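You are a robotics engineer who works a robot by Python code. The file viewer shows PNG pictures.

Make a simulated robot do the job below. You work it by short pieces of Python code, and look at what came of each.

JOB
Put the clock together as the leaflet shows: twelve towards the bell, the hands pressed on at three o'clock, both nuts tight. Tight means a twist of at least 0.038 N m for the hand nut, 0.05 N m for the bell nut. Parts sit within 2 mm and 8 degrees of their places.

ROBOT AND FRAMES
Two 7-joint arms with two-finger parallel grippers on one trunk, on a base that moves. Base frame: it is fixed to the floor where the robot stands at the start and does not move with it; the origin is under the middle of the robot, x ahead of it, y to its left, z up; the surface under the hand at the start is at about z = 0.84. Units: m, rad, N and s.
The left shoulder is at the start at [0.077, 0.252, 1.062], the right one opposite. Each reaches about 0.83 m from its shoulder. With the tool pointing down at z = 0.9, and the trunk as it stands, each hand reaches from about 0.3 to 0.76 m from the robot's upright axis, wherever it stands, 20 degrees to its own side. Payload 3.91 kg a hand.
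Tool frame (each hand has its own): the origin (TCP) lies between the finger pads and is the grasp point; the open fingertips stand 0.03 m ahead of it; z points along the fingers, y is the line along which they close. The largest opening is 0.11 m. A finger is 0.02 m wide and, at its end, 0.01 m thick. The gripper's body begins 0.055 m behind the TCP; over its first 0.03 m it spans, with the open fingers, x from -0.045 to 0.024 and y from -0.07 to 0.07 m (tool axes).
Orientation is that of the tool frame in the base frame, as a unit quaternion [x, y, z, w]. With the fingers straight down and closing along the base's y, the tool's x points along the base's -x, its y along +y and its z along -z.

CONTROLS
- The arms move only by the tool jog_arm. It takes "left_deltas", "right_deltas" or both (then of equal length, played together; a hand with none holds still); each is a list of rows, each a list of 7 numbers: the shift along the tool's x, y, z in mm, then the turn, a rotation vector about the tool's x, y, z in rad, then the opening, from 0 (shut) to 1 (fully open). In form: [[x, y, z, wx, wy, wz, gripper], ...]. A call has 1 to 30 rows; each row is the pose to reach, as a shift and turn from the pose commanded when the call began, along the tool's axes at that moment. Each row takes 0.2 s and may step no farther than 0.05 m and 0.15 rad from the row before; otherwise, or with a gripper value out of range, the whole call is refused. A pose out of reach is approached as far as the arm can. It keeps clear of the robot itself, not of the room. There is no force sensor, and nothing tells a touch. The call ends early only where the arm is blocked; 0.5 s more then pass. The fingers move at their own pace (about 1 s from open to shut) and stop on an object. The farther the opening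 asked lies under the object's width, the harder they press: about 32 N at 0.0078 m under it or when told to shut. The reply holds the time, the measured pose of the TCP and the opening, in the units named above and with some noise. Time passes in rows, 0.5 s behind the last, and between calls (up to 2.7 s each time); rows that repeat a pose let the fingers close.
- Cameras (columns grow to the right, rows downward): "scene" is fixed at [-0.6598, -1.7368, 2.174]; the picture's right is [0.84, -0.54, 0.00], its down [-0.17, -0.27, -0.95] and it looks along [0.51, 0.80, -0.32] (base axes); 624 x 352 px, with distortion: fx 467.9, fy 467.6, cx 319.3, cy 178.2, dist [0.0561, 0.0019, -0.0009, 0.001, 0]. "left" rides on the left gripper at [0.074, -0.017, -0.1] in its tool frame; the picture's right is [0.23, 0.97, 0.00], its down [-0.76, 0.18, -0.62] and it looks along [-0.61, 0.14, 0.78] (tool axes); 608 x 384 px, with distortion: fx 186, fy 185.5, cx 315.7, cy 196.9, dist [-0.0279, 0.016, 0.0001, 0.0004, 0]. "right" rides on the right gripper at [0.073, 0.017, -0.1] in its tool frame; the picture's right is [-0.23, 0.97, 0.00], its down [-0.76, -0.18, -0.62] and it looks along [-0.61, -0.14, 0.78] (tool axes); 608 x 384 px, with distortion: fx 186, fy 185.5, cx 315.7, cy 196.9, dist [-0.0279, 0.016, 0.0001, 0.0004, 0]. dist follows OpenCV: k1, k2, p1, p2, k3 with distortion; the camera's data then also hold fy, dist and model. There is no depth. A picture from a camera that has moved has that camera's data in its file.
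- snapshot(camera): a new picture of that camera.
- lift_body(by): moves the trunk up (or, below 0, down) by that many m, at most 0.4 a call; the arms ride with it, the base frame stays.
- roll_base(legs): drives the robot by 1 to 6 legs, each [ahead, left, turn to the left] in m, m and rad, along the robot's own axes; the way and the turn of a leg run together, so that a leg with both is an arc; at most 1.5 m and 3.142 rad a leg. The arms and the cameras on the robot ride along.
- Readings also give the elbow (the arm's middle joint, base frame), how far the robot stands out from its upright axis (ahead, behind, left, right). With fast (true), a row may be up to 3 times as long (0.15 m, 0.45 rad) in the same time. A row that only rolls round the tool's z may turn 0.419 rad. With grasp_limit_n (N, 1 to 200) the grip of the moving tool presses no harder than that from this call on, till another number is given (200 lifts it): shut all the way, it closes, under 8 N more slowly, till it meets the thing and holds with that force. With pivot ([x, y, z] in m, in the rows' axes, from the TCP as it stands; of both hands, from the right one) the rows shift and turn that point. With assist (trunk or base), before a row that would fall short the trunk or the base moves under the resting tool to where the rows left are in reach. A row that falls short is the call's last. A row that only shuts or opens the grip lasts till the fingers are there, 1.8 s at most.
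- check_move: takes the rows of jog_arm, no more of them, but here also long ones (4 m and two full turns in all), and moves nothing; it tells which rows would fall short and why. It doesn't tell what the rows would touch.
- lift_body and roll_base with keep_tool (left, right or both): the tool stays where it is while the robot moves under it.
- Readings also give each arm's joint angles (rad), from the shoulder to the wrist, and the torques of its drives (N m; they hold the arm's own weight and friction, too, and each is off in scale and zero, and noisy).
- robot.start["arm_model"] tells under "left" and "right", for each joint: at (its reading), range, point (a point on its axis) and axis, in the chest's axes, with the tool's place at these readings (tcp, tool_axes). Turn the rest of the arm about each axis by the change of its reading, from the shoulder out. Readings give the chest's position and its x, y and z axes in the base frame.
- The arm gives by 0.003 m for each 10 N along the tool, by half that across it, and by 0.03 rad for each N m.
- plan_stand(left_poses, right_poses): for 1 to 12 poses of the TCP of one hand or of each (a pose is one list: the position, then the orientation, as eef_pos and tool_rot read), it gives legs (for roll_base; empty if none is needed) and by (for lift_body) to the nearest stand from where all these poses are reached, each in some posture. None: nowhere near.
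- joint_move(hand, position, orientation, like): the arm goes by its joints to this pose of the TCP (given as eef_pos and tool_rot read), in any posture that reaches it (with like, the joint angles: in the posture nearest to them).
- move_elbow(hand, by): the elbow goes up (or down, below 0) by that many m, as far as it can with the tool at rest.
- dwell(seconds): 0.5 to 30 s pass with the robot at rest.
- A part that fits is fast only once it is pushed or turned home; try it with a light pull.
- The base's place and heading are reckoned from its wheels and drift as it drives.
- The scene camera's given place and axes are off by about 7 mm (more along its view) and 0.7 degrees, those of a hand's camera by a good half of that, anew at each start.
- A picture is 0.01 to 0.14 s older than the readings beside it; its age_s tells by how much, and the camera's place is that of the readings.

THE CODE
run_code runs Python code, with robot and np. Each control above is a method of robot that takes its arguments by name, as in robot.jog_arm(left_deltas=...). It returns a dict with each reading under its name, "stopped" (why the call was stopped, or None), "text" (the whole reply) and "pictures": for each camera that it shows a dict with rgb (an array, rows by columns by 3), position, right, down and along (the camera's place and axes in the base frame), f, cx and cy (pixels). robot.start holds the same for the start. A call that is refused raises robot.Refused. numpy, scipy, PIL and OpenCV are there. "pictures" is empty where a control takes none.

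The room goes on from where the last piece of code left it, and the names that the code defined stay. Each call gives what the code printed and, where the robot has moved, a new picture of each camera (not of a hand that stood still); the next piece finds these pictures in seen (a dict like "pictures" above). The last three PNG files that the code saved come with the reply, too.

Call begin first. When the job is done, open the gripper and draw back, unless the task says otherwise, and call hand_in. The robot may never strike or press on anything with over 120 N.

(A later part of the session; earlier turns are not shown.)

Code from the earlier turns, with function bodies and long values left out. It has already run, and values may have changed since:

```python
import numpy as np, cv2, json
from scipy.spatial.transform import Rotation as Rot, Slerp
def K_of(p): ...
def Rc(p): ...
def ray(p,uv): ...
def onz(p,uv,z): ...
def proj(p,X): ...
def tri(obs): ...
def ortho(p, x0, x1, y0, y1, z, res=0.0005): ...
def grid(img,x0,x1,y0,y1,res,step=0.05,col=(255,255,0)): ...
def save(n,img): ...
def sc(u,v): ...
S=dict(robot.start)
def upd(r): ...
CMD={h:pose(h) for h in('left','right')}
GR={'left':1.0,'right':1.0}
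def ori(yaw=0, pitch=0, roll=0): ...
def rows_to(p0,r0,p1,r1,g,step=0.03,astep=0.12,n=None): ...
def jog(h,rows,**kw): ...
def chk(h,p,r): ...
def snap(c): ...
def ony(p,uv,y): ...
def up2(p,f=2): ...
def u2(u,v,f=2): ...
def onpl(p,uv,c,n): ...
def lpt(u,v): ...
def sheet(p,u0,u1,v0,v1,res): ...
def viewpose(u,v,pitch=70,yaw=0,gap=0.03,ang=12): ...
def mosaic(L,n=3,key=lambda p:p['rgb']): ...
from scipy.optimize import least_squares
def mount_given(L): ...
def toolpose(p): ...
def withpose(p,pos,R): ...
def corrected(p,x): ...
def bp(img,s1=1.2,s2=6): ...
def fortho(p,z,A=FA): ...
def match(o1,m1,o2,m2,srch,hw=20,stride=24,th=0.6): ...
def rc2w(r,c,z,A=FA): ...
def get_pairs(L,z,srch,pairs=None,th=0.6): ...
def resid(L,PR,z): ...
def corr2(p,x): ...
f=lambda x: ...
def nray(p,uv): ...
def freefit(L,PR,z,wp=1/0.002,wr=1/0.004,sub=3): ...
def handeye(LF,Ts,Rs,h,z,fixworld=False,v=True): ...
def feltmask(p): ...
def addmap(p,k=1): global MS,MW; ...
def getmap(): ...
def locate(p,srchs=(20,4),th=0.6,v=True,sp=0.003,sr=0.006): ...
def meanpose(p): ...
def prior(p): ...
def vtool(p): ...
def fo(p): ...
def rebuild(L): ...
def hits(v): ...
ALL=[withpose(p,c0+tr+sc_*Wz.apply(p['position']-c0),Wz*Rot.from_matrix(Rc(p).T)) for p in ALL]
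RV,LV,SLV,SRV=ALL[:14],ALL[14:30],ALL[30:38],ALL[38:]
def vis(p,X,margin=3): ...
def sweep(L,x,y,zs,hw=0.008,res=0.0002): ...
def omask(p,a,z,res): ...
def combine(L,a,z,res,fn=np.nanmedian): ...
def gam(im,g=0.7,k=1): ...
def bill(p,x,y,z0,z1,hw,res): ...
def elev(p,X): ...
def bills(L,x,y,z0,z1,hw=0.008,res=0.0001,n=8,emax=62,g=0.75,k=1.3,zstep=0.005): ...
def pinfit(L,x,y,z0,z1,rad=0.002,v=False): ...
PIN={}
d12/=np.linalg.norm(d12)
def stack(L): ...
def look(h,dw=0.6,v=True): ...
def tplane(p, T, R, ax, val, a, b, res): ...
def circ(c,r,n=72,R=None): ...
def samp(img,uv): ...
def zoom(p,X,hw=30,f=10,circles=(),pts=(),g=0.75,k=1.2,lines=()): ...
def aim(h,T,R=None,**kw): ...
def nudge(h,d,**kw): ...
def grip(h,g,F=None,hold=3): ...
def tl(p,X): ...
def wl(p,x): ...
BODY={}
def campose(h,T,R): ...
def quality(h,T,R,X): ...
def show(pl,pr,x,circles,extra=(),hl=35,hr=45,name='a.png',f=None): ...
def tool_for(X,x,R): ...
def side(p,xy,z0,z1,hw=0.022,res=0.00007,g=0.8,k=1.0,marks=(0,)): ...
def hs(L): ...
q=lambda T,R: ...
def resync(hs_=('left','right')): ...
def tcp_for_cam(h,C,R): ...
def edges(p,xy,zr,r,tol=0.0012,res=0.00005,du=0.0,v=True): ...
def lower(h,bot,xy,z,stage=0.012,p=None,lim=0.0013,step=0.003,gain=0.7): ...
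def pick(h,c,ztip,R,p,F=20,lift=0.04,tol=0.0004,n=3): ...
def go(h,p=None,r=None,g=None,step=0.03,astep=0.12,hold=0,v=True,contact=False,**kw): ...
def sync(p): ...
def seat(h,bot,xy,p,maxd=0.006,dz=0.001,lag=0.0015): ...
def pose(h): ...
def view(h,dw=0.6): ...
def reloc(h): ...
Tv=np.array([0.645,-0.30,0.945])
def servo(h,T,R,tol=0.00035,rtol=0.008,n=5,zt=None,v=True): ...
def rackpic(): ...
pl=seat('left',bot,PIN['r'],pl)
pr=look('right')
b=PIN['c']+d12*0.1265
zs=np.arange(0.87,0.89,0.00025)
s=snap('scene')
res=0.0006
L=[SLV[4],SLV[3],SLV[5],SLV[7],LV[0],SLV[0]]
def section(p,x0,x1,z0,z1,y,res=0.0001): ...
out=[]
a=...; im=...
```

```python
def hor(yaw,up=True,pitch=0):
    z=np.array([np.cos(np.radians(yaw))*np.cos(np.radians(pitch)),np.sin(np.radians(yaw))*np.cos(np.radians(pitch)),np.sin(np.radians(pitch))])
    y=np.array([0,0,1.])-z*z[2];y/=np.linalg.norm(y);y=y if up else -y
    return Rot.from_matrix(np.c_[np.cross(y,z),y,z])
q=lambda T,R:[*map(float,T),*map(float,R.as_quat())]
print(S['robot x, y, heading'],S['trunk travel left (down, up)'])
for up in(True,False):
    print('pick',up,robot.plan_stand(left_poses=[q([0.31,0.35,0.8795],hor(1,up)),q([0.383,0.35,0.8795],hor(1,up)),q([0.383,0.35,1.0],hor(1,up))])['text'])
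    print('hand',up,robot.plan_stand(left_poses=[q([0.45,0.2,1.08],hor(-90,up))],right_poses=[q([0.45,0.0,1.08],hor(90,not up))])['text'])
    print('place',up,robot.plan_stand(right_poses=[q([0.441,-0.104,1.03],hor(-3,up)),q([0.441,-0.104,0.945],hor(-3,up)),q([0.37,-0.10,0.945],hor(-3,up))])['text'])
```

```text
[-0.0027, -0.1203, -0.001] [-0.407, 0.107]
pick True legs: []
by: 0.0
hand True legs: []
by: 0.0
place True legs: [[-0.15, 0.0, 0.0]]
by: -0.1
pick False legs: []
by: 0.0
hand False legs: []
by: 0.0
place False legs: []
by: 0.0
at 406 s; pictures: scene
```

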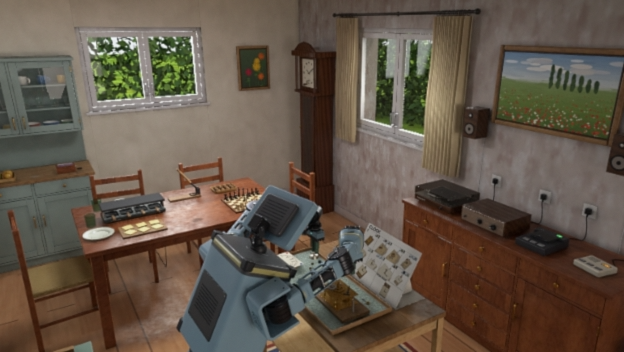

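```python
a=(-1.1,0.6,-0.9,1.1);res=0.004
ids=[5,18,26,36,41,45]
save('a.png',mosaic(ids,3,lambda i:grid(gam(combine([ALL[i]],a,0.0,res),0.7,1.2),*a,res,0.25)))
```

```text
at 406 s; pictures: a.png
```

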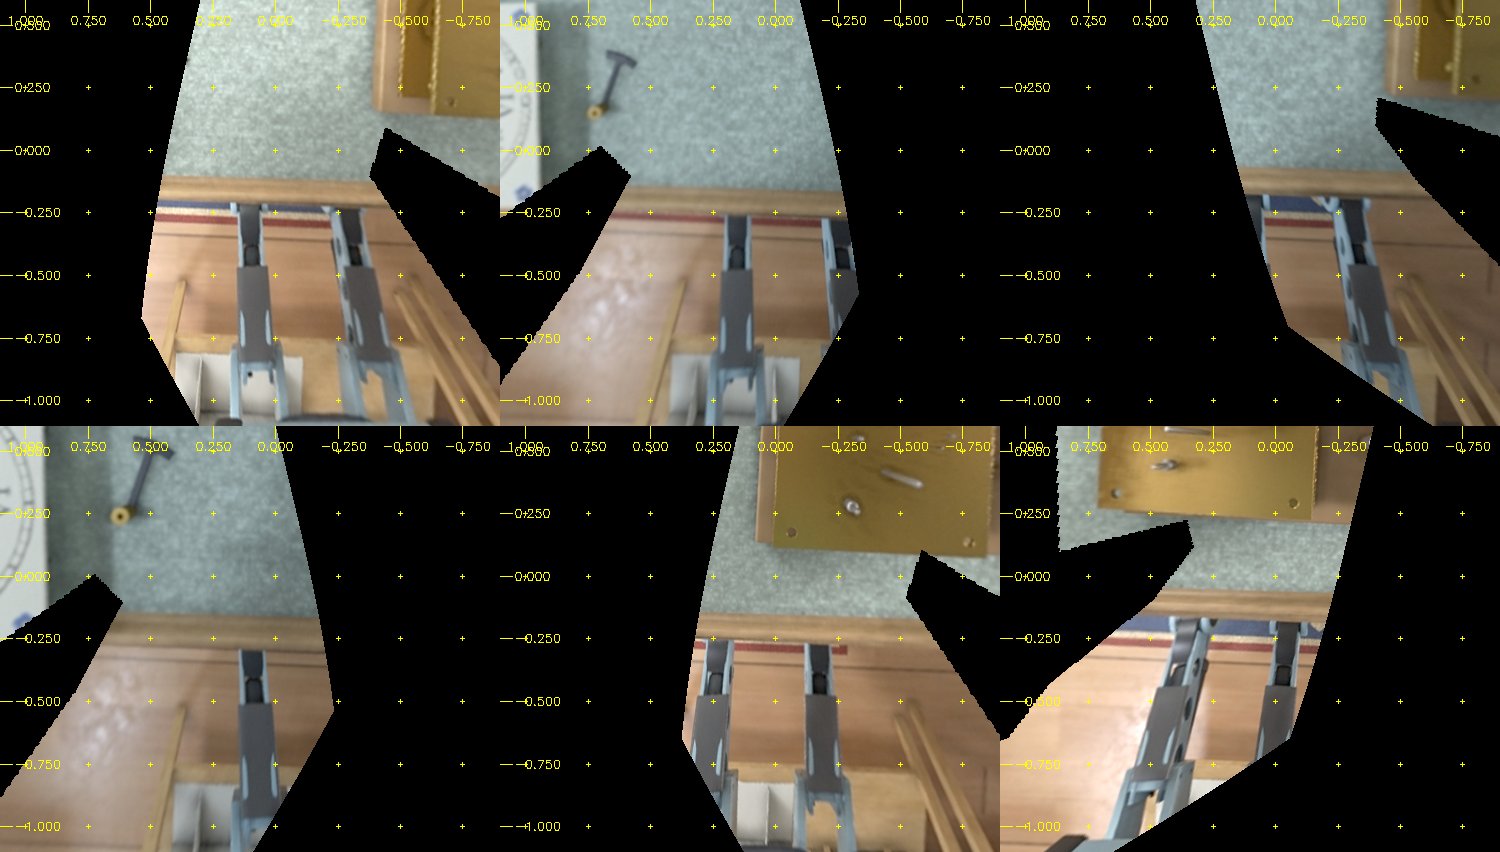

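```python
save('a.png',mosaic([5,18,41,26],2,lambda i:cv2.resize(gam(ALL[i]['rgb'],0.7,1.2),None,fx=1.4,fy=1.4,interpolation=cv2.INTER_CUBIC)))
```

```text
at 406 s; pictures: a.png
```

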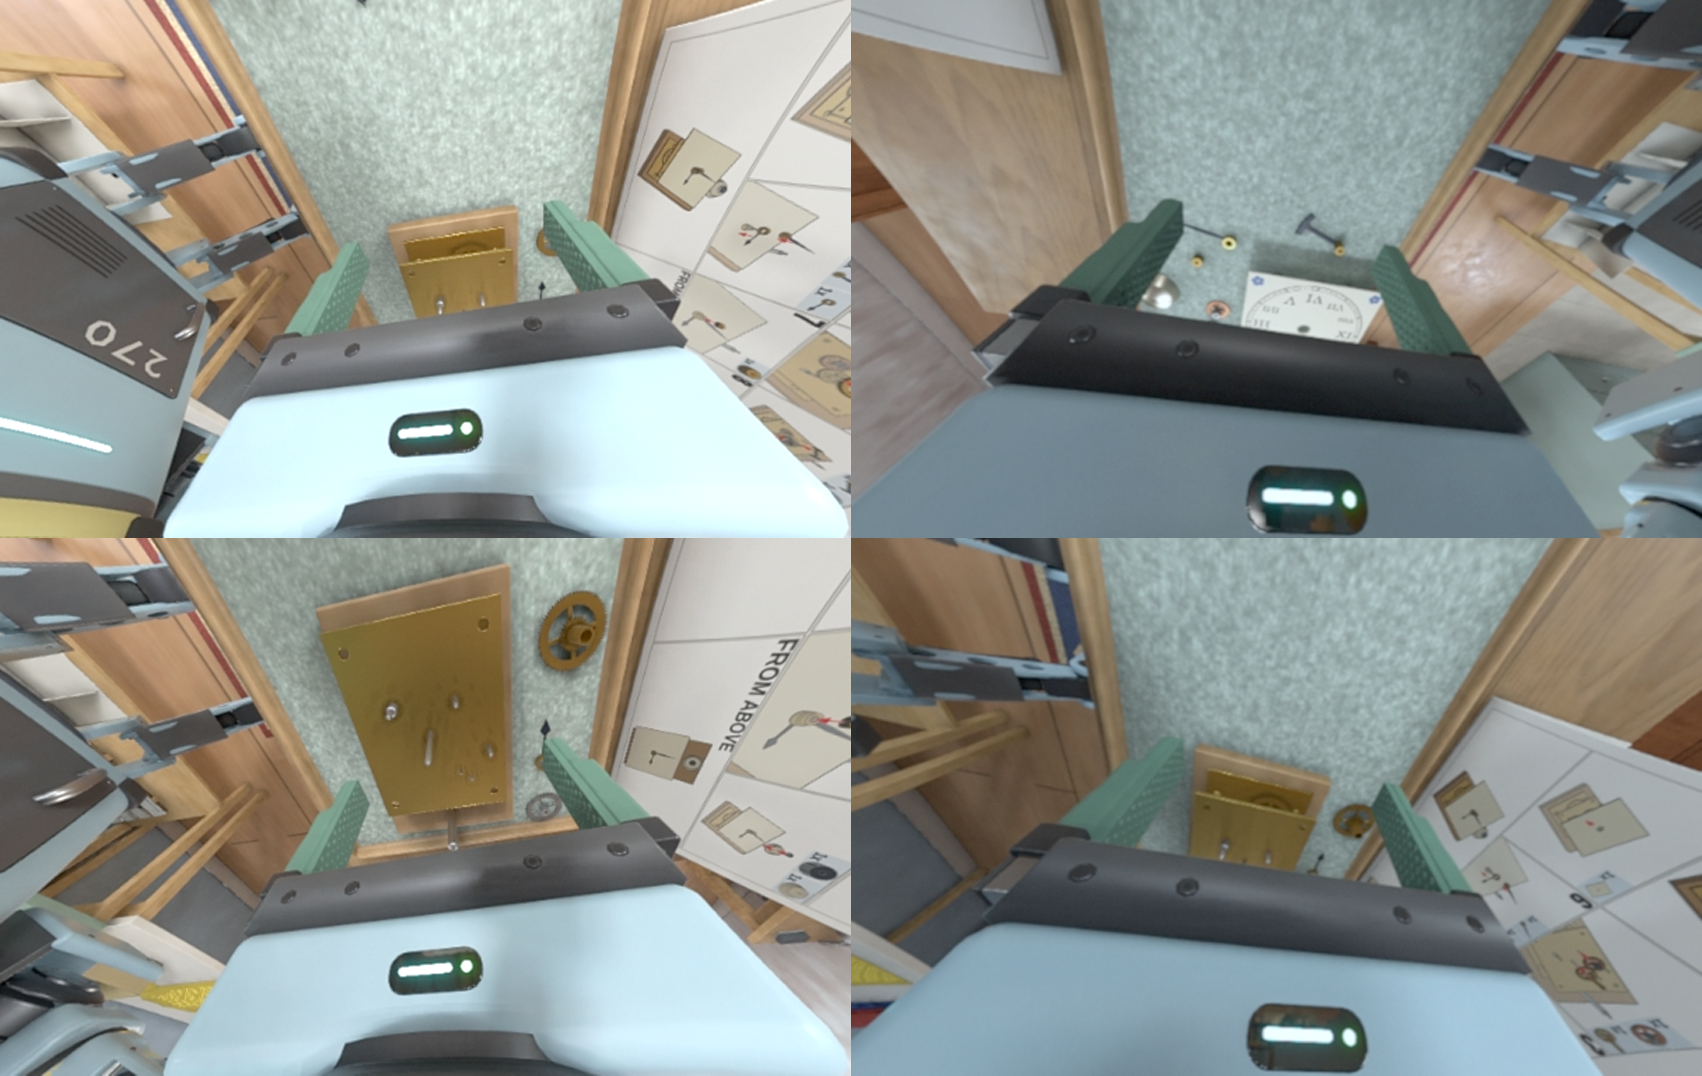

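```python
go('right',[0.55,-0.30,1.10]);go('left',[0.50,0.15,1.08])
r=upd(robot.roll_base(legs=[[0,0.26,0]]));print(r['stopped'],S['robot x, y, heading'],S['stands out'])
reloc('right')
print(chk('left',[0.40,0.62,1.05],ori(-150,25)))
print(chk('left',[0.40,0.62,1.05],ori(-130,0)))
```

```text
right at [ 0.5497 -0.2979  1.0996] err mm [-0.3  2.1 -0.4] mrad [-0. -2.  2.] w 0.0048
left at [0.5008 0.1501 1.0795] err mm [ 0.8  0.1 -0.5] mrad [0. 0. 2.] w 0.0197
None [-0.0033, 0.1416, 0.001] [0.602, 0.289, 0.558, 0.473]
loc n 1469 med px 0.03 d [-0.3 -2.   0.1 -1.2 -2.  -1.4] sd [0.1  0.05 0.02 0.13 0.27 0.03]
shift at tool [-0.0894 -2.2259  0.2271] yaw mrad -1.4465218620162938 n 1469
every row is in reach
every row is in reach
at 412 s; pictures: scene, right, left
```

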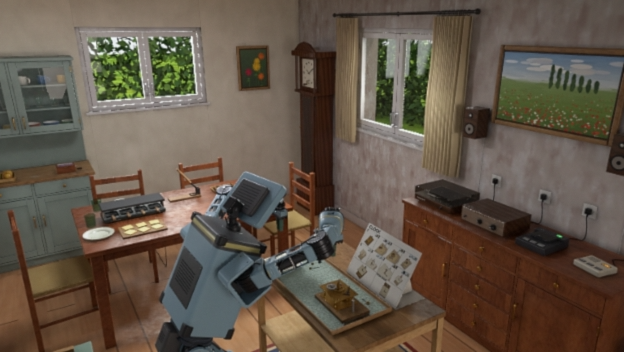

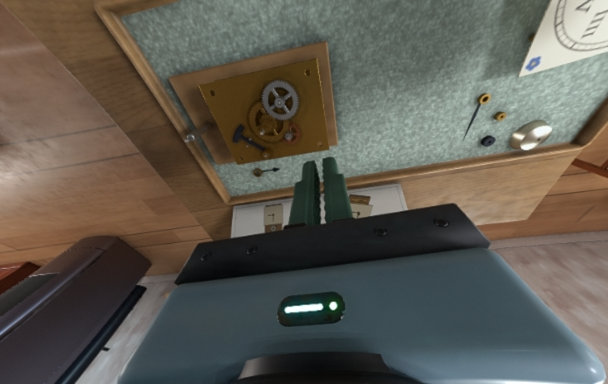

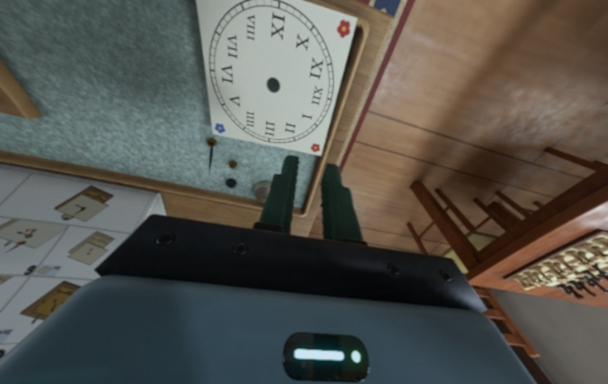

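```python
go('left',[0.42,0.62,1.08],ori(-140,30));B1=prior(view('left'))
go('left',[0.40,0.74,1.08],ori(-140,30));B2=prior(view('left'))
save('a.png',np.vstack([gam(up2(p),0.7,1.2)[250:] for p in(B1,B2)]))
```

```text
left at [0.4205 0.6191 1.0789] err mm [ 0.5 -0.9 -1.1] mrad [ 1. -4. -0.] w 0.0197
NOTE ['left hand out of reach, approached as far as the arm can: row 5 (row 5: joint 3, 6 at its end (1 is at the shoulder); short by 0.013 m and 0.0 rad)']
Traceback (most recent call last):
  File "code82", line 3, in <module>
    go('left',[0.40,0.74,1.08],ori(-140,30));B2=prior(view('left'))
    ~~^^^^^^^^^^^^^^^^^^^^^^^^^^^^^^^^^^^^^^
  File "code54", line 20, in go
    raise RuntimeError('short or stopped at %s, wanted %s'%(pm,p))
RuntimeError: short or stopped at [0.4048 0.7277 1.0773], wanted [0.4  0.74 1.08]
at 419 s; pictures: scene, left
```

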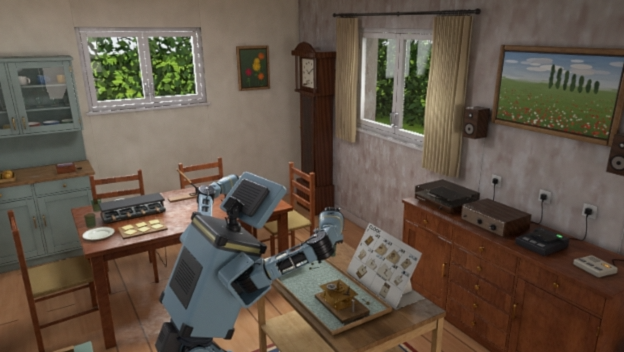

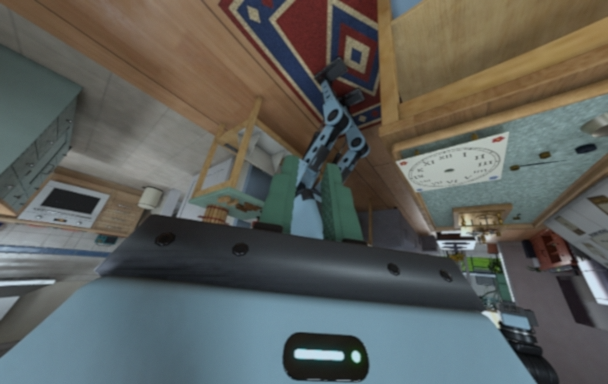

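```python
B2=prior(view('left'))
save('a.png',np.hstack([cv2.resize(gam(p['rgb'][60:250,150:400],0.7,1.2),None,fx=3,fy=3,interpolation=cv2.INTER_CUBIC) for p in(B1,B2)]))
```

```text
at 420 s; pictures: scene, a.png
```

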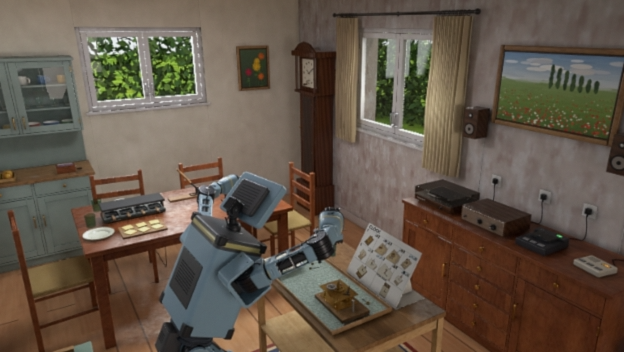

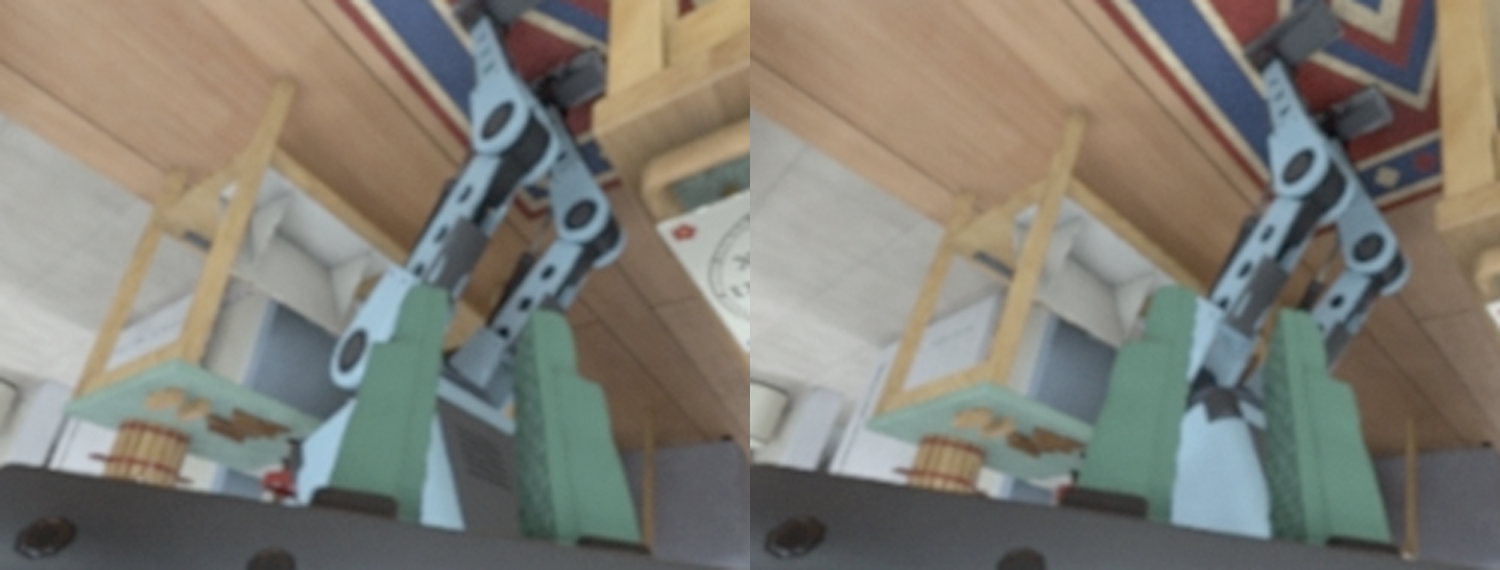

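```python
f=lambda u,v:(150+(u+0.5)/3-0.5,60+(v+0.5)/3-0.5)
s=snap('scene')
print(tri([(B1,f(180,365)),(B2,f(985-750,388))]), onz(B1,f(283,85),0),onz(B2,f(1077-750,113),0))
print(tri([(B1,f(180,365)),(B2,f(985-750,388)),(s,(92,342))]))
print(S['left_joint angles'])
```

```text
(array([-0.6265,  0.3529,  0.7065]), array([0.0022, 0.0022])) [-0.5484  0.3775  0.    ] [-0.5373  0.3813  0.    ]
(array([-0.5354,  0.3895,  0.7457]), array([0.0101, 0.0029, 0.0109]))
[2.84, 1.143, -2.529, 1.056, 2.178, -2.019, -2.63]
at 420 s; pictures: none, as the robot has not moved
```

```python
go('left',[0.45,0.55,1.08],ori(-90,10));go('left',[0.50,0.40,1.08],ori(0))
r=upd(robot.roll_base(legs=[[-0.12,0,0]]));print(r['stopped'],S['robot x, y, heading'],S['stands out'])
reloc('right')
def chkpath(h,wps):
    p0,r0=CMD[h];rows=[];pa,ra=p0,r0
    for pb,rb in wps:
        pb=np.array(pb,float);n=max(1,int(np.ceil(max(np.linalg.norm(pb-pa)/0.1,(rb*ra.inv()).magnitude()/0.4))));sl=Slerp([0,1],Rot.concatenate([ra,rb]))
        for k in range(1,n+1):
            rows.append([*map(float,r0.inv().apply(pa+(pb-pa)*k/n-p0)*1000),*map(float,(r0.inv()*sl(k/n)).as_rotvec()),GR[h]])
        pa,ra=pb,rb
    return '%d rows: '%len(rows)+robot.check_move(**{h+'_deltas':rows})['text']
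for up in(True,False):
    print(up,chkpath('left',[([0.36,0.36,1.05],hor(1,up)),([0.31,0.35,0.98],hor(1,up)),([0.31,0.35,0.8795],hor(1,up)),([0.383,0.35,0.8795],hor(1,up)),([0.383,0.35,1.05],hor(1,up)),([0.42,0.235,1.08],hor(-90,up))]))
for up in(True,False):
    print(up,chkpath('right',[([0.42,-0.05,1.08],hor(90,up)),([0.42,0.045,1.08],hor(90,up)),([0.441,-0.104,1.06],hor(-3,up)),([0.441,-0.104,0.945],hor(-3,up)),([0.39,-0.10,0.945],hor(-3,up))]))
```

```text
left at [0.4494 0.5493 1.0811] err mm [-0.6 -0.7  1.1] mrad [ 2. -3. -0.] w 0.0197
left at [0.4999 0.3996 1.081 ] err mm [-0.1 -0.4  1. ] mrad [ 2. -0. -2.] w 0.0197
None [-0.1231, 0.1426, -0.003] [0.603, 0.289, 0.551, 0.472]
loc n 1109 med px 0.03 d [ 0.4  0.3 -0.6 -1.1 -2.1 -0.4] sd [0.13 0.08 0.04 0.2  0.36 0.06]
shift at tool [ 0.6036  0.1618 -0.4339] yaw mrad -0.3753258534987599 n 1109
True 16 rows: left hand would fall short: row 5, 6, 7, 8 (row 5: joint 4 at its end (1 is at the shoulder); short by 0.002 m and 0.052 rad; another posture of the arm reaches the last pose; with assist the robot looks for a place from which the rows are in reach)
False 16 rows: left hand would fall short: row 5, 6, 7, 8, 9 (row 5: joint 4 at its end (1 is at the shoulder); short by 0.006 m and 0.227 rad; another posture of the arm reaches the last pose; with assist the robot looks for a place from which the rows are in reach)
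True 13 rows: every row is in reach
False 17 rows: right hand would fall short: row 7, 8, 9, 10, 11, 12, 13, 14, 15, 16, 17 (row 7: joint 5, 7 at its end (1 is at the shoulder); short by 0.003 m and 0.244 rad; another posture of the arm reaches the last pose; with assist the robot looks for a place from which the rows are in reach)
at 428 s; pictures: scene, right, left
```

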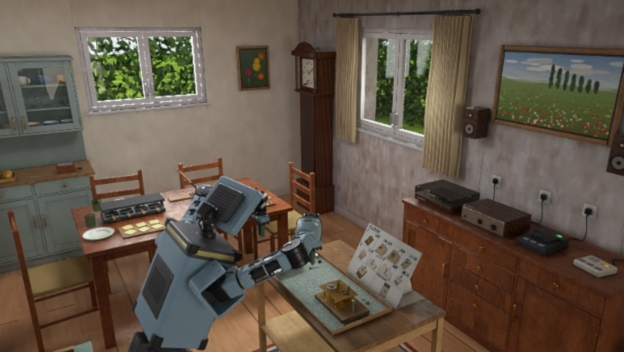

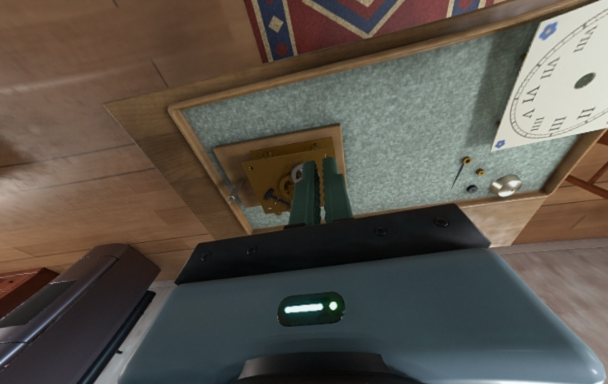

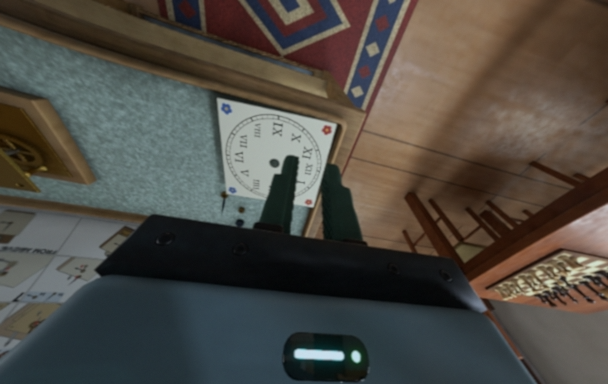

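```python
for up in(True,False):
    print(up,chkpath('left',[([0.47,0.38,1.03],hor(1,up)),([0.36,0.35,0.98],hor(1,up)),([0.345,0.35,0.93],hor(1,up)),([0.345,0.35,0.8795],hor(1,up)),([0.383,0.35,0.8795],hor(1,up)),([0.383,0.35,1.0],hor(1,up)),([0.40,0.30,1.06],hor(-45,up)),([0.42,0.235,1.08],hor(-90,up))]))
```

```text
True 18 rows: every row is in reach
False 18 rows: every row is in reach
at 428 s; pictures: scene
```

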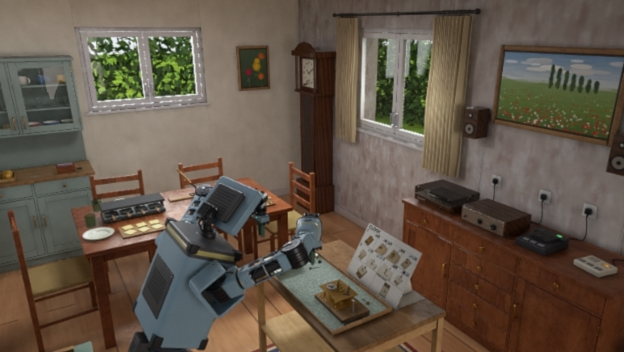

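```python
RD=hor(1,True)
go('left',[0.47,0.38,1.03],RD,g=0.15);print(S['left_elbow'])
go('left',[0.36,0.35,0.99]);go('left',[0.34,0.3487,0.94],step=0.02);print(S['left_elbow'],S['left_joint angles'])
go('right',[0.46,0.12,1.02],ori(10,3,27));go('right',[0.46,0.17,0.93],step=0.02)
pr=look('right');pl=look('left')
```

```text
left at [0.4691 0.3786 1.0284] err mm [-0.9 -1.4 -1.6] mrad [ 6.  4. -1.] w 0.017
[0.1683, 0.6314, 1.1648]
left at [0.3607 0.3501 0.9902] err mm [0.7 0.1 0.2] mrad [-3. -1.  1.] w 0.017
left at [0.3421 0.3467 0.9406] err mm [ 2.1 -2.   0.6] mrad [ 0. -2. -1.] w 0.017
[0.1572, 0.627, 1.0575] [1.733, 0.871, -2.087, 2.377, -0.661, -1.696, 0.333]
right at [0.4602 0.121  1.0211] err mm [0.2 1.  1.1] mrad [0. 1. 1.] w 0.0048
right at [0.4594 0.1699 0.9306] err mm [-0.6 -0.1  0.6] mrad [-4.  2. -1.] w 0.0048
right seen T [460.45 169.12 930.91] vs cmd [ 0.45 -0.88  0.91] mrad [-0.4  1.8  1.1] n 510 sd [0.07 0.05 0.04] w 0.0048
locate: few 1
left seen T [324.03 348.02 945.64] vs cmd [-15.97  -0.68   5.64] mrad [-5.3  2.7  3.4] n 0 sd [0. 0. 0.] w 0.017
at 439 s; pictures: scene, right, left
```

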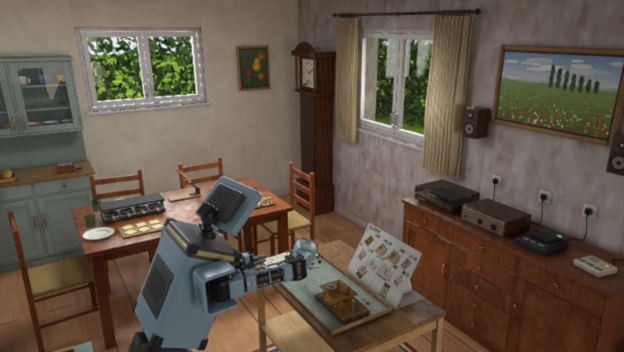

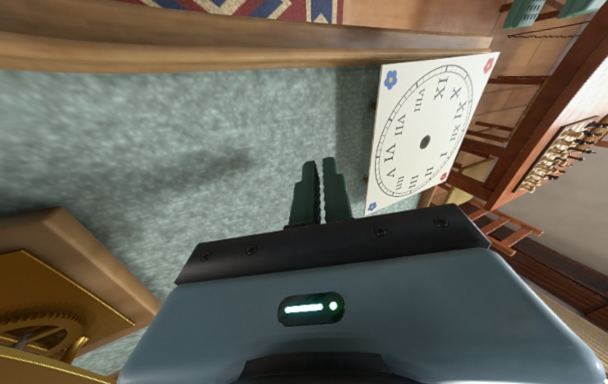

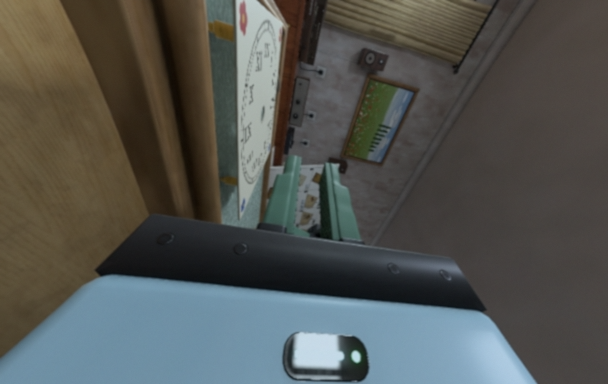

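```python
print(chk('right',[0.42,0.19,0.93],ori(15,0,35)))
go('right',[0.42,0.19,0.93],ori(15,0,35),step=0.02)
go('left',[0.34,0.3487,0.8795],step=0.015)
pr=look('right');pl=prior(view('left'));pl['T'],pl['R']=vtool(pl);print(pl['T'],(pl['R']*RD.inv()).as_rotvec(),S['left_elbow'])
def yslice(p,y,x0,x1,z0,z1,res=0.0001,step=0.005,g=0.75,k=1.1):
    xs=np.arange(x0,x1,res);zs=np.arange(z1,z0,-res);XX,ZZ=np.meshgrid(xs,zs)
    uv=proj(p,np.c_[XX.ravel(),np.full(XX.size,y),ZZ.ravel()]).astype(np.float32)
    im=gam(cv2.remap(p['rgb'],uv[:,0].reshape(XX.shape),uv[:,1].reshape(XX.shape),cv2.INTER_CUBIC),g,k)
    for x in np.arange(np.ceil(x0/step)*step,x1,step):
        for z in np.arange(np.ceil(z0/step)*step,z1,step):
            c_,r_=int(round((x-x0)/res)),int(round((z1-z)/res));cv2.circle(im,(c_,r_),1,(255,255,0),-1)
            if x-x0<step*0.99: cv2.putText(im,'%.0f'%(z*1000),(0,r_+4),0,0.35,(255,0,0),1)
        cv2.putText(im,'%.0f'%(x*1000),(c_-10,10),0,0.35,(255,0,0),1)
    return im
save('a.png',hs([yslice(pr,0.3387,0.335,0.41,0.845,0.915),yslice(pl,0.3587,0.345,0.42,0.845,0.915)]))
save('b.png',cv2.resize(np.rot90(gam(pl['rgb'][0:240,200:400],0.7,1.2)),None,fx=5,fy=5,interpolation=cv2.INTER_CUBIC))
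```

```text
every row is in reach
right at [0.4185 0.1903 0.9311] err mm [-1.5  0.3  1.1] mrad [-3.  3. -2.] w 0.0048
left at [0.3391 0.3508 0.8795] err mm [-0.9  2.1  0. ] mrad [-2. -0. -1.] w 0.017
right seen T [419.5  188.65 931.15] vs cmd [-0.5  -1.35  1.15] mrad [-1.5  2.3 -0.5] n 296 sd [0.09 0.09 0.06] w 0.0048
[0.3395 0.3497 0.8796] [ 0.0004 -0.0003 -0.0003] [0.1499, 0.6236, 1.0188]
at 443 s; pictures: scene, right, left, a.png, b.png
```

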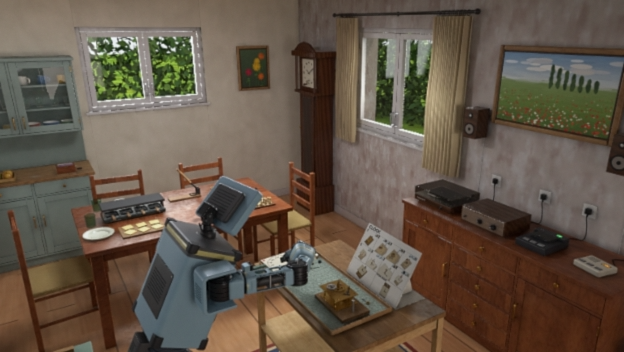

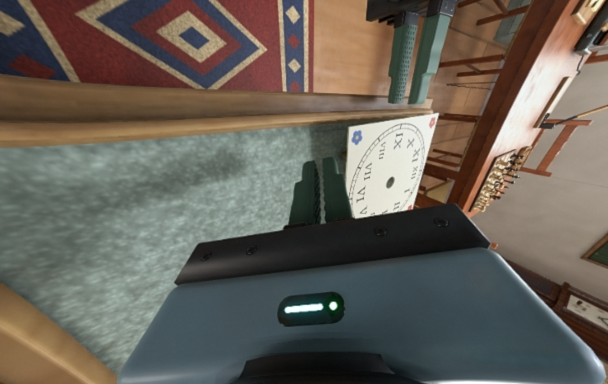

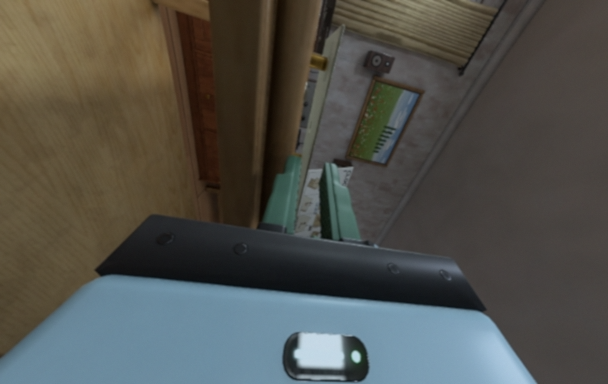

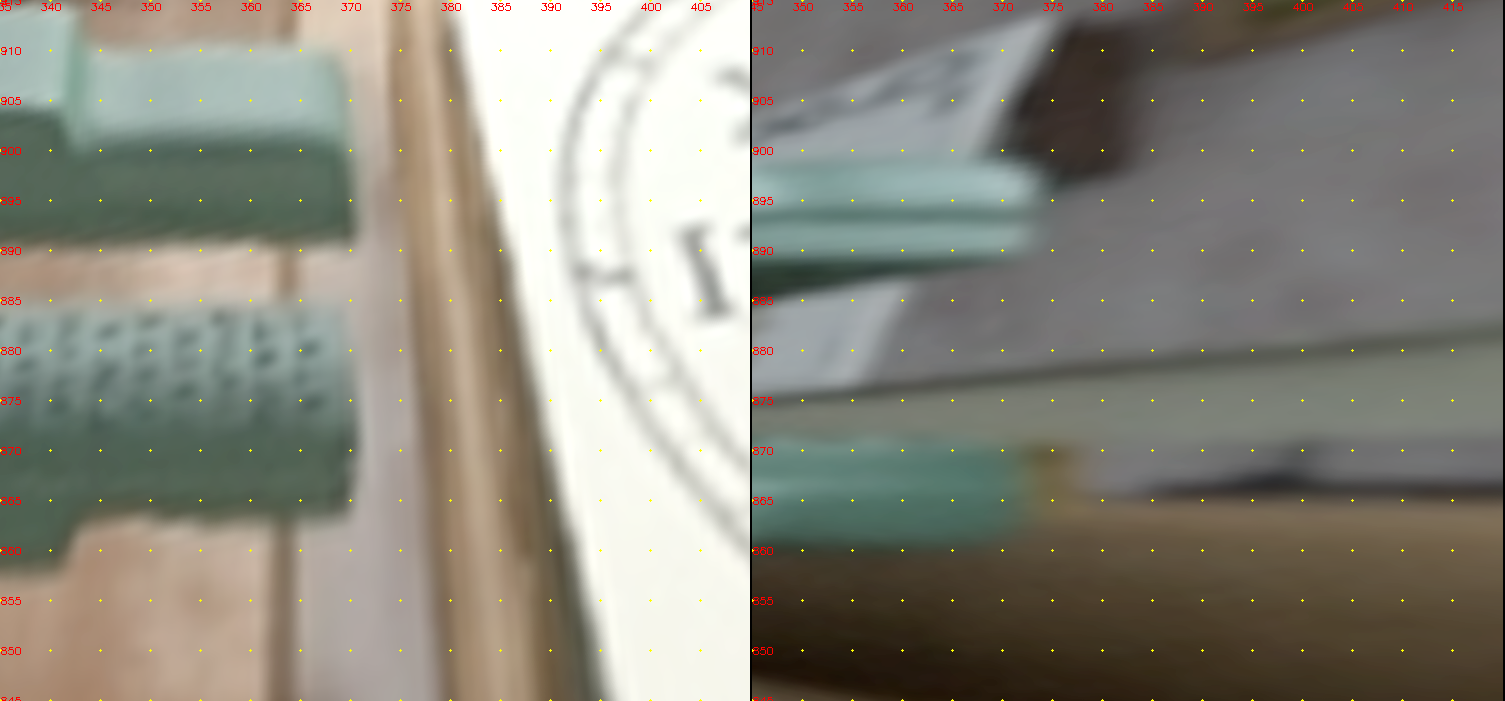

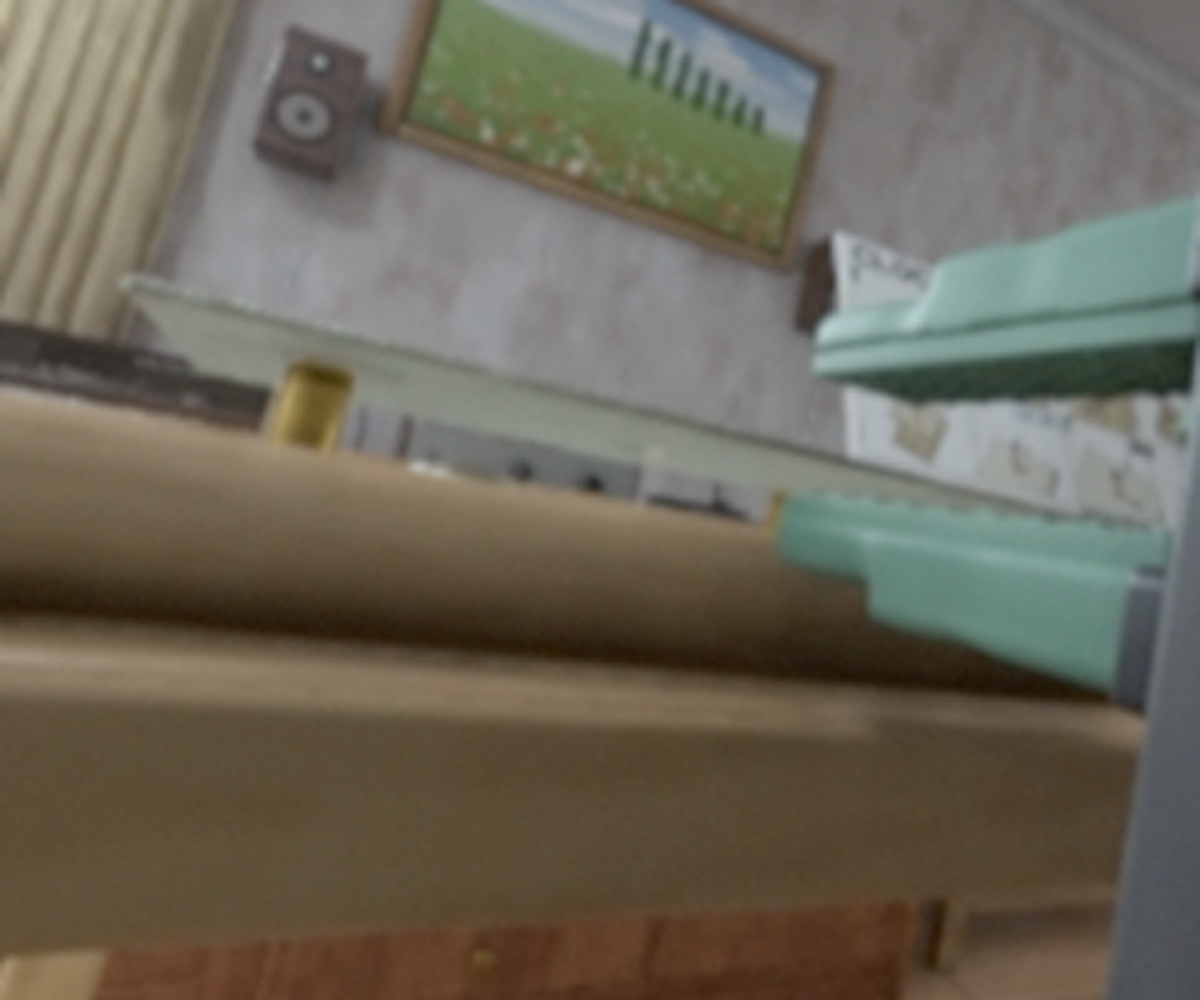

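```python
def blind(h):
    p=prior(view(h));p['T'],p['R']=vtool(p);print(h,'read T',np.round(p['T']*1000,2),'mrad',np.round((p['R']*CMD[h][1].inv()).as_rotvec()*1000,1),'w',p['w'],'tq',p['tq']);return p
go('left',CMD['left'][0]+[0.006,0,0.0017],g=0.075,hold=2)
pl=blind('left');pr=look('right')
save('a.png',hs([yslice(pr,0.34,0.345,0.40,0.855,0.90,res=0.00007,step=0.0025*2),yslice(pl,0.36,0.345,0.40,0.855,0.90,res=0.00007,step=0.0025*2,k=1.5)]))
```

```text
left at [0.3457 0.3493 0.8824] err mm [-0.3  0.6  1.2] mrad [ 2.  0. -1.] w 0.0077
left read T [345.95 349.15 881.97] mrad [ 0.2  0.3 -0.3] w 0.0077 tq [10.39  3.34  4.14  5.52 -1.36 -0.51  0.06]
right seen T [419.5  188.65 931.14] vs cmd [-0.5  -1.35  1.14] mrad [-1.6  2.1 -0.5] n 295 sd [0.09 0.09 0.05] w 0.0048
at 446 s; pictures: scene, left, a.png
```

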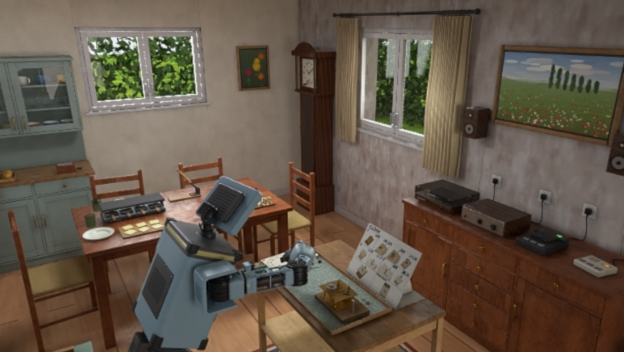

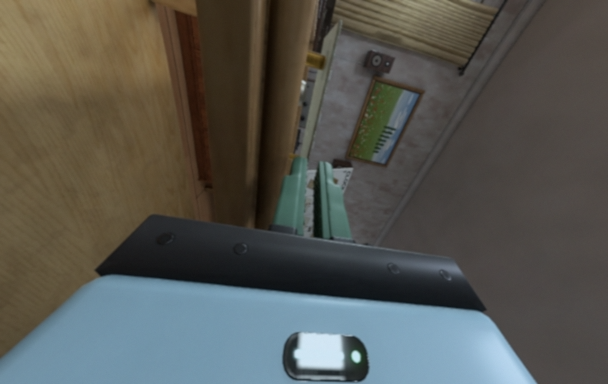

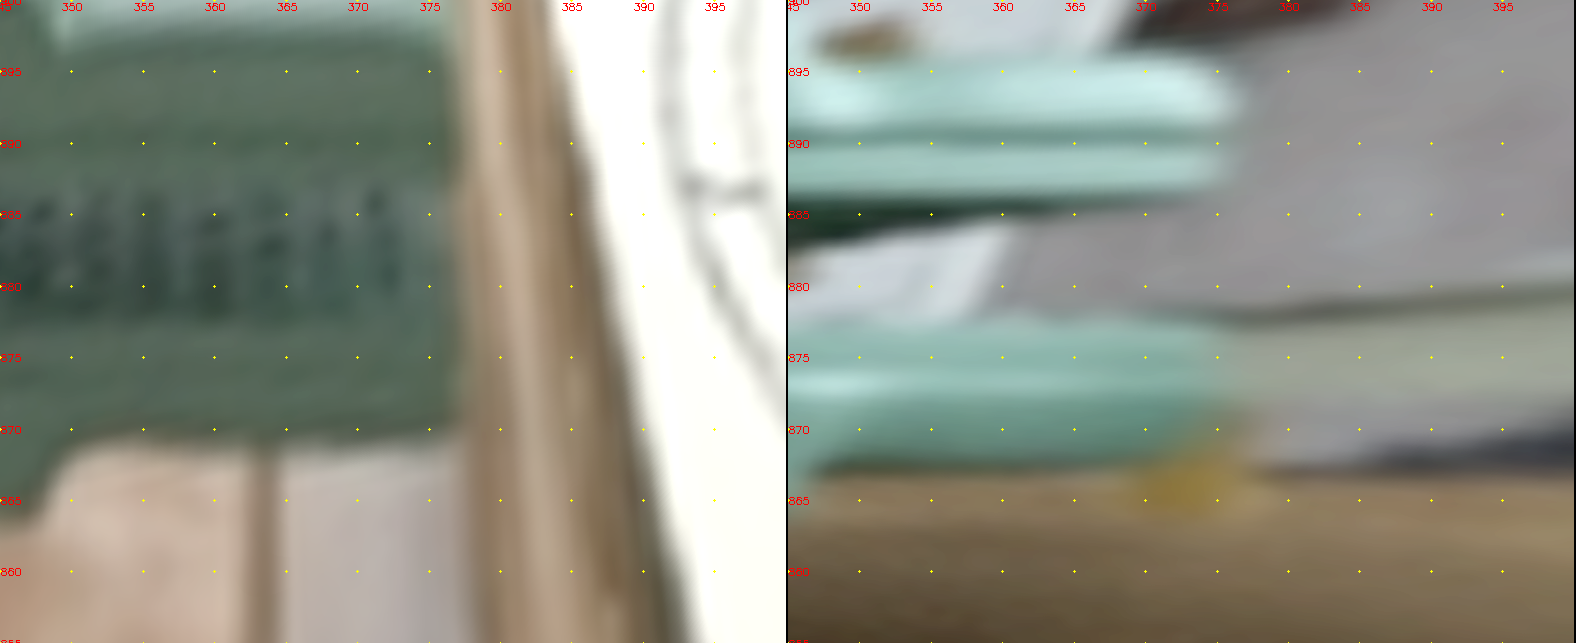

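```python
# reference picture of the dial face, for tracking its pose
DC0=np.array([0.4777,0.3503,0.8808]);DR0=Rot.from_euler('z',91.0,degrees=True)   # dial frame: x towards XII, z up
DRES=0.0005;_du=np.arange(-0.095,0.095+1e-9,DRES);_DU,_DV=np.meshgrid(_du,_du,indexing='ij');DP=np.c_[_DU.ravel(),_DV.ravel(),np.zeros(_DU.size)]
def dface(p,C,R):
    X=C+R.apply(DP);uv=proj(p,X).astype(np.float32);U=np.ascontiguousarray(uv[:,0].reshape(_DU.shape));V=np.ascontiguousarray(uv[:,1].reshape(_DU.shape))
    c=(X-p['position'])@Rc(p).T;ok=(((c[:,0]**2+c[:,1]**2)<4.2*c[:,2]**2)&(c[:,2]>0)).reshape(_DU.shape)
    U[~ok]=-50;V[~ok]=-50
    im=cv2.remap(p['rgb'],U,V,cv2.INTER_CUBIC).astype(np.float32);m=cv2.remap(BODY[p['h']],U,V,cv2.INTER_LINEAR)>250
    fing=(im[...,1]/(im[...,0]+1)>1.2)&(im[...,1]>im[...,2]);fing=cv2.dilate(fing.astype(np.uint8),np.ones((7,7),np.uint8))>0
    m&=~fing&(abs(_DU)<0.088)&(abs(_DV)<0.088)&(np.hypot(_DU,_DV)>0.013)
    g=im.mean(2);mf=m.astype(np.float32);nb=lambda s:cv2.GaussianBlur(g*mf,(0,0),s)/(cv2.GaussianBlur(mf,(0,0),s)+1e-4)
    lo=nb(8);Uy,Ux=np.gradient(U);Vy,Vx=np.gradient(V)
    return (nb(1.5)-lo)/(lo+5)*mf,m,np.clip(np.abs(Ux*Vy-Uy*Vx),0,0.6)**2*mf,im
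A_=0;W_=0
for p in[SLV[7],SLV[6],SLV[5],SLV[4],SLV[1],SLV[0],SLV[2],SLV[3],LV[0],RV[8],RV[13],RV[0],pr]:
    o,m,w,_=dface(p,DC0,DR0);A_=A_+o*w;W_=W_+w
DM=(A_/(W_+1e-9)).astype(np.float32);DMM=W_>1e-4
def dialpose(ps,C,R,srchs=(16,4,3),v=True,th=0.7):
    ps=ps if isinstance(ps,list) else [ps];C0,R0_=C,R;x=np.zeros(6)
    for srch in srchs:
        obs=[]
        for p in ps:
            o,m,w,_=dface(p,C,R);pad=lambda a:np.pad(a,40)
            mt=match(pad(DM),pad(DMM&(cv2.GaussianBlur(DM**2,(0,0),10)>2e-4)),pad(o),pad(m),srch,hw=13,stride=9,th=th)
            if len(mt)==0: continue
            loc=lambda r,c:np.c_[(r-40)*DRES-0.095,(c-40)*DRES-0.095,0*r]
            obs.append((p,loc(mt[:,0],mt[:,1]),proj(p,C+R.apply(loc(mt[:,2],mt[:,3])))))
        n=sum(len(o[1]) for o in obs)
        if n<8: print('dial: few',n);return C,R
        f=lambda x:np.r_[np.concatenate([(proj(p,C0+x[:3]+(Rot.from_rotvec(x[3:])*R0_).apply(X))-uv).ravel() for p,X,uv in obs])/0.15,x[:3]/0.02,x[3:]/0.1]
        so=least_squares(f,x,loss='soft_l1',x_scale=0.001);so=least_squares(f,so.x,loss='cauchy',x_scale=0.001);x=so.x
        C,R=C0+x[:3],Rot.from_rotvec(x[3:])*R0_
    if v:
        nz=R.apply([0,0,1]);xx=R.apply([1,0,0])
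        print('dial',np.round(C*1000,2),'XII %.2f deg'%np.degrees(np.arctan2(xx[1],xx[0])),'normal mrad',np.round(nz[:2]*1000,1),'n',n,'px %.2f'%(np.median(abs(so.fun))*0.15),'sd',np.round(np.sqrt(np.diag(np.linalg.inv(so.jac.T@so.jac)))*1000,2))
    return C,R
dialpose(pr,DC0,DR0)
go('left',CMD['left'][0]+[0.018,0.0003,0],step=0.002)
pl=blind('left');pr=look('right');dialpose(pr,DC0,DR0)
save('a.png',hs([yslice(pr,0.34,0.36,0.415,0.855,0.90,res=0.00008),yslice(pl,0.36,0.36,0.415,0.855,0.90,res=0.00008,k=1.5)]))
save('b.png',np.clip(128+DM*300,0,255).astype(np.uint8)[::-1,::-1])
```

```text
dial [477.52 350.04 880.98] XII 91.05 deg normal mrad [ 1.3 -0.2] n 457 px 0.08 sd [0.04 0.11 0.07 0.43 0.6  0.28]
left at [0.3644 0.35   0.8799] err mm [ 0.4  1.  -1.3] mrad [-2. -0. -1.] w 0.0077
left read T [364.38 349.28 880.46] mrad [-1.2  0.2 -0.3] w 0.0077 tq [10.79  3.3   4.22  5.49 -1.36 -0.54  0.06]
right seen T [419.52 188.67 931.13] vs cmd [-0.48 -1.33  1.13] mrad [-1.7  2.4 -0.4] n 299 sd [0.09 0.09 0.06] w 0.0048
dial [478.53 350.27 880.91] XII 91.02 deg normal mrad [ 1.1 -0.3] n 425 px 0.07 sd [0.04 0.11 0.07 0.45 0.62 0.29]
at 449 s; pictures: scene, left, a.png, b.png
```

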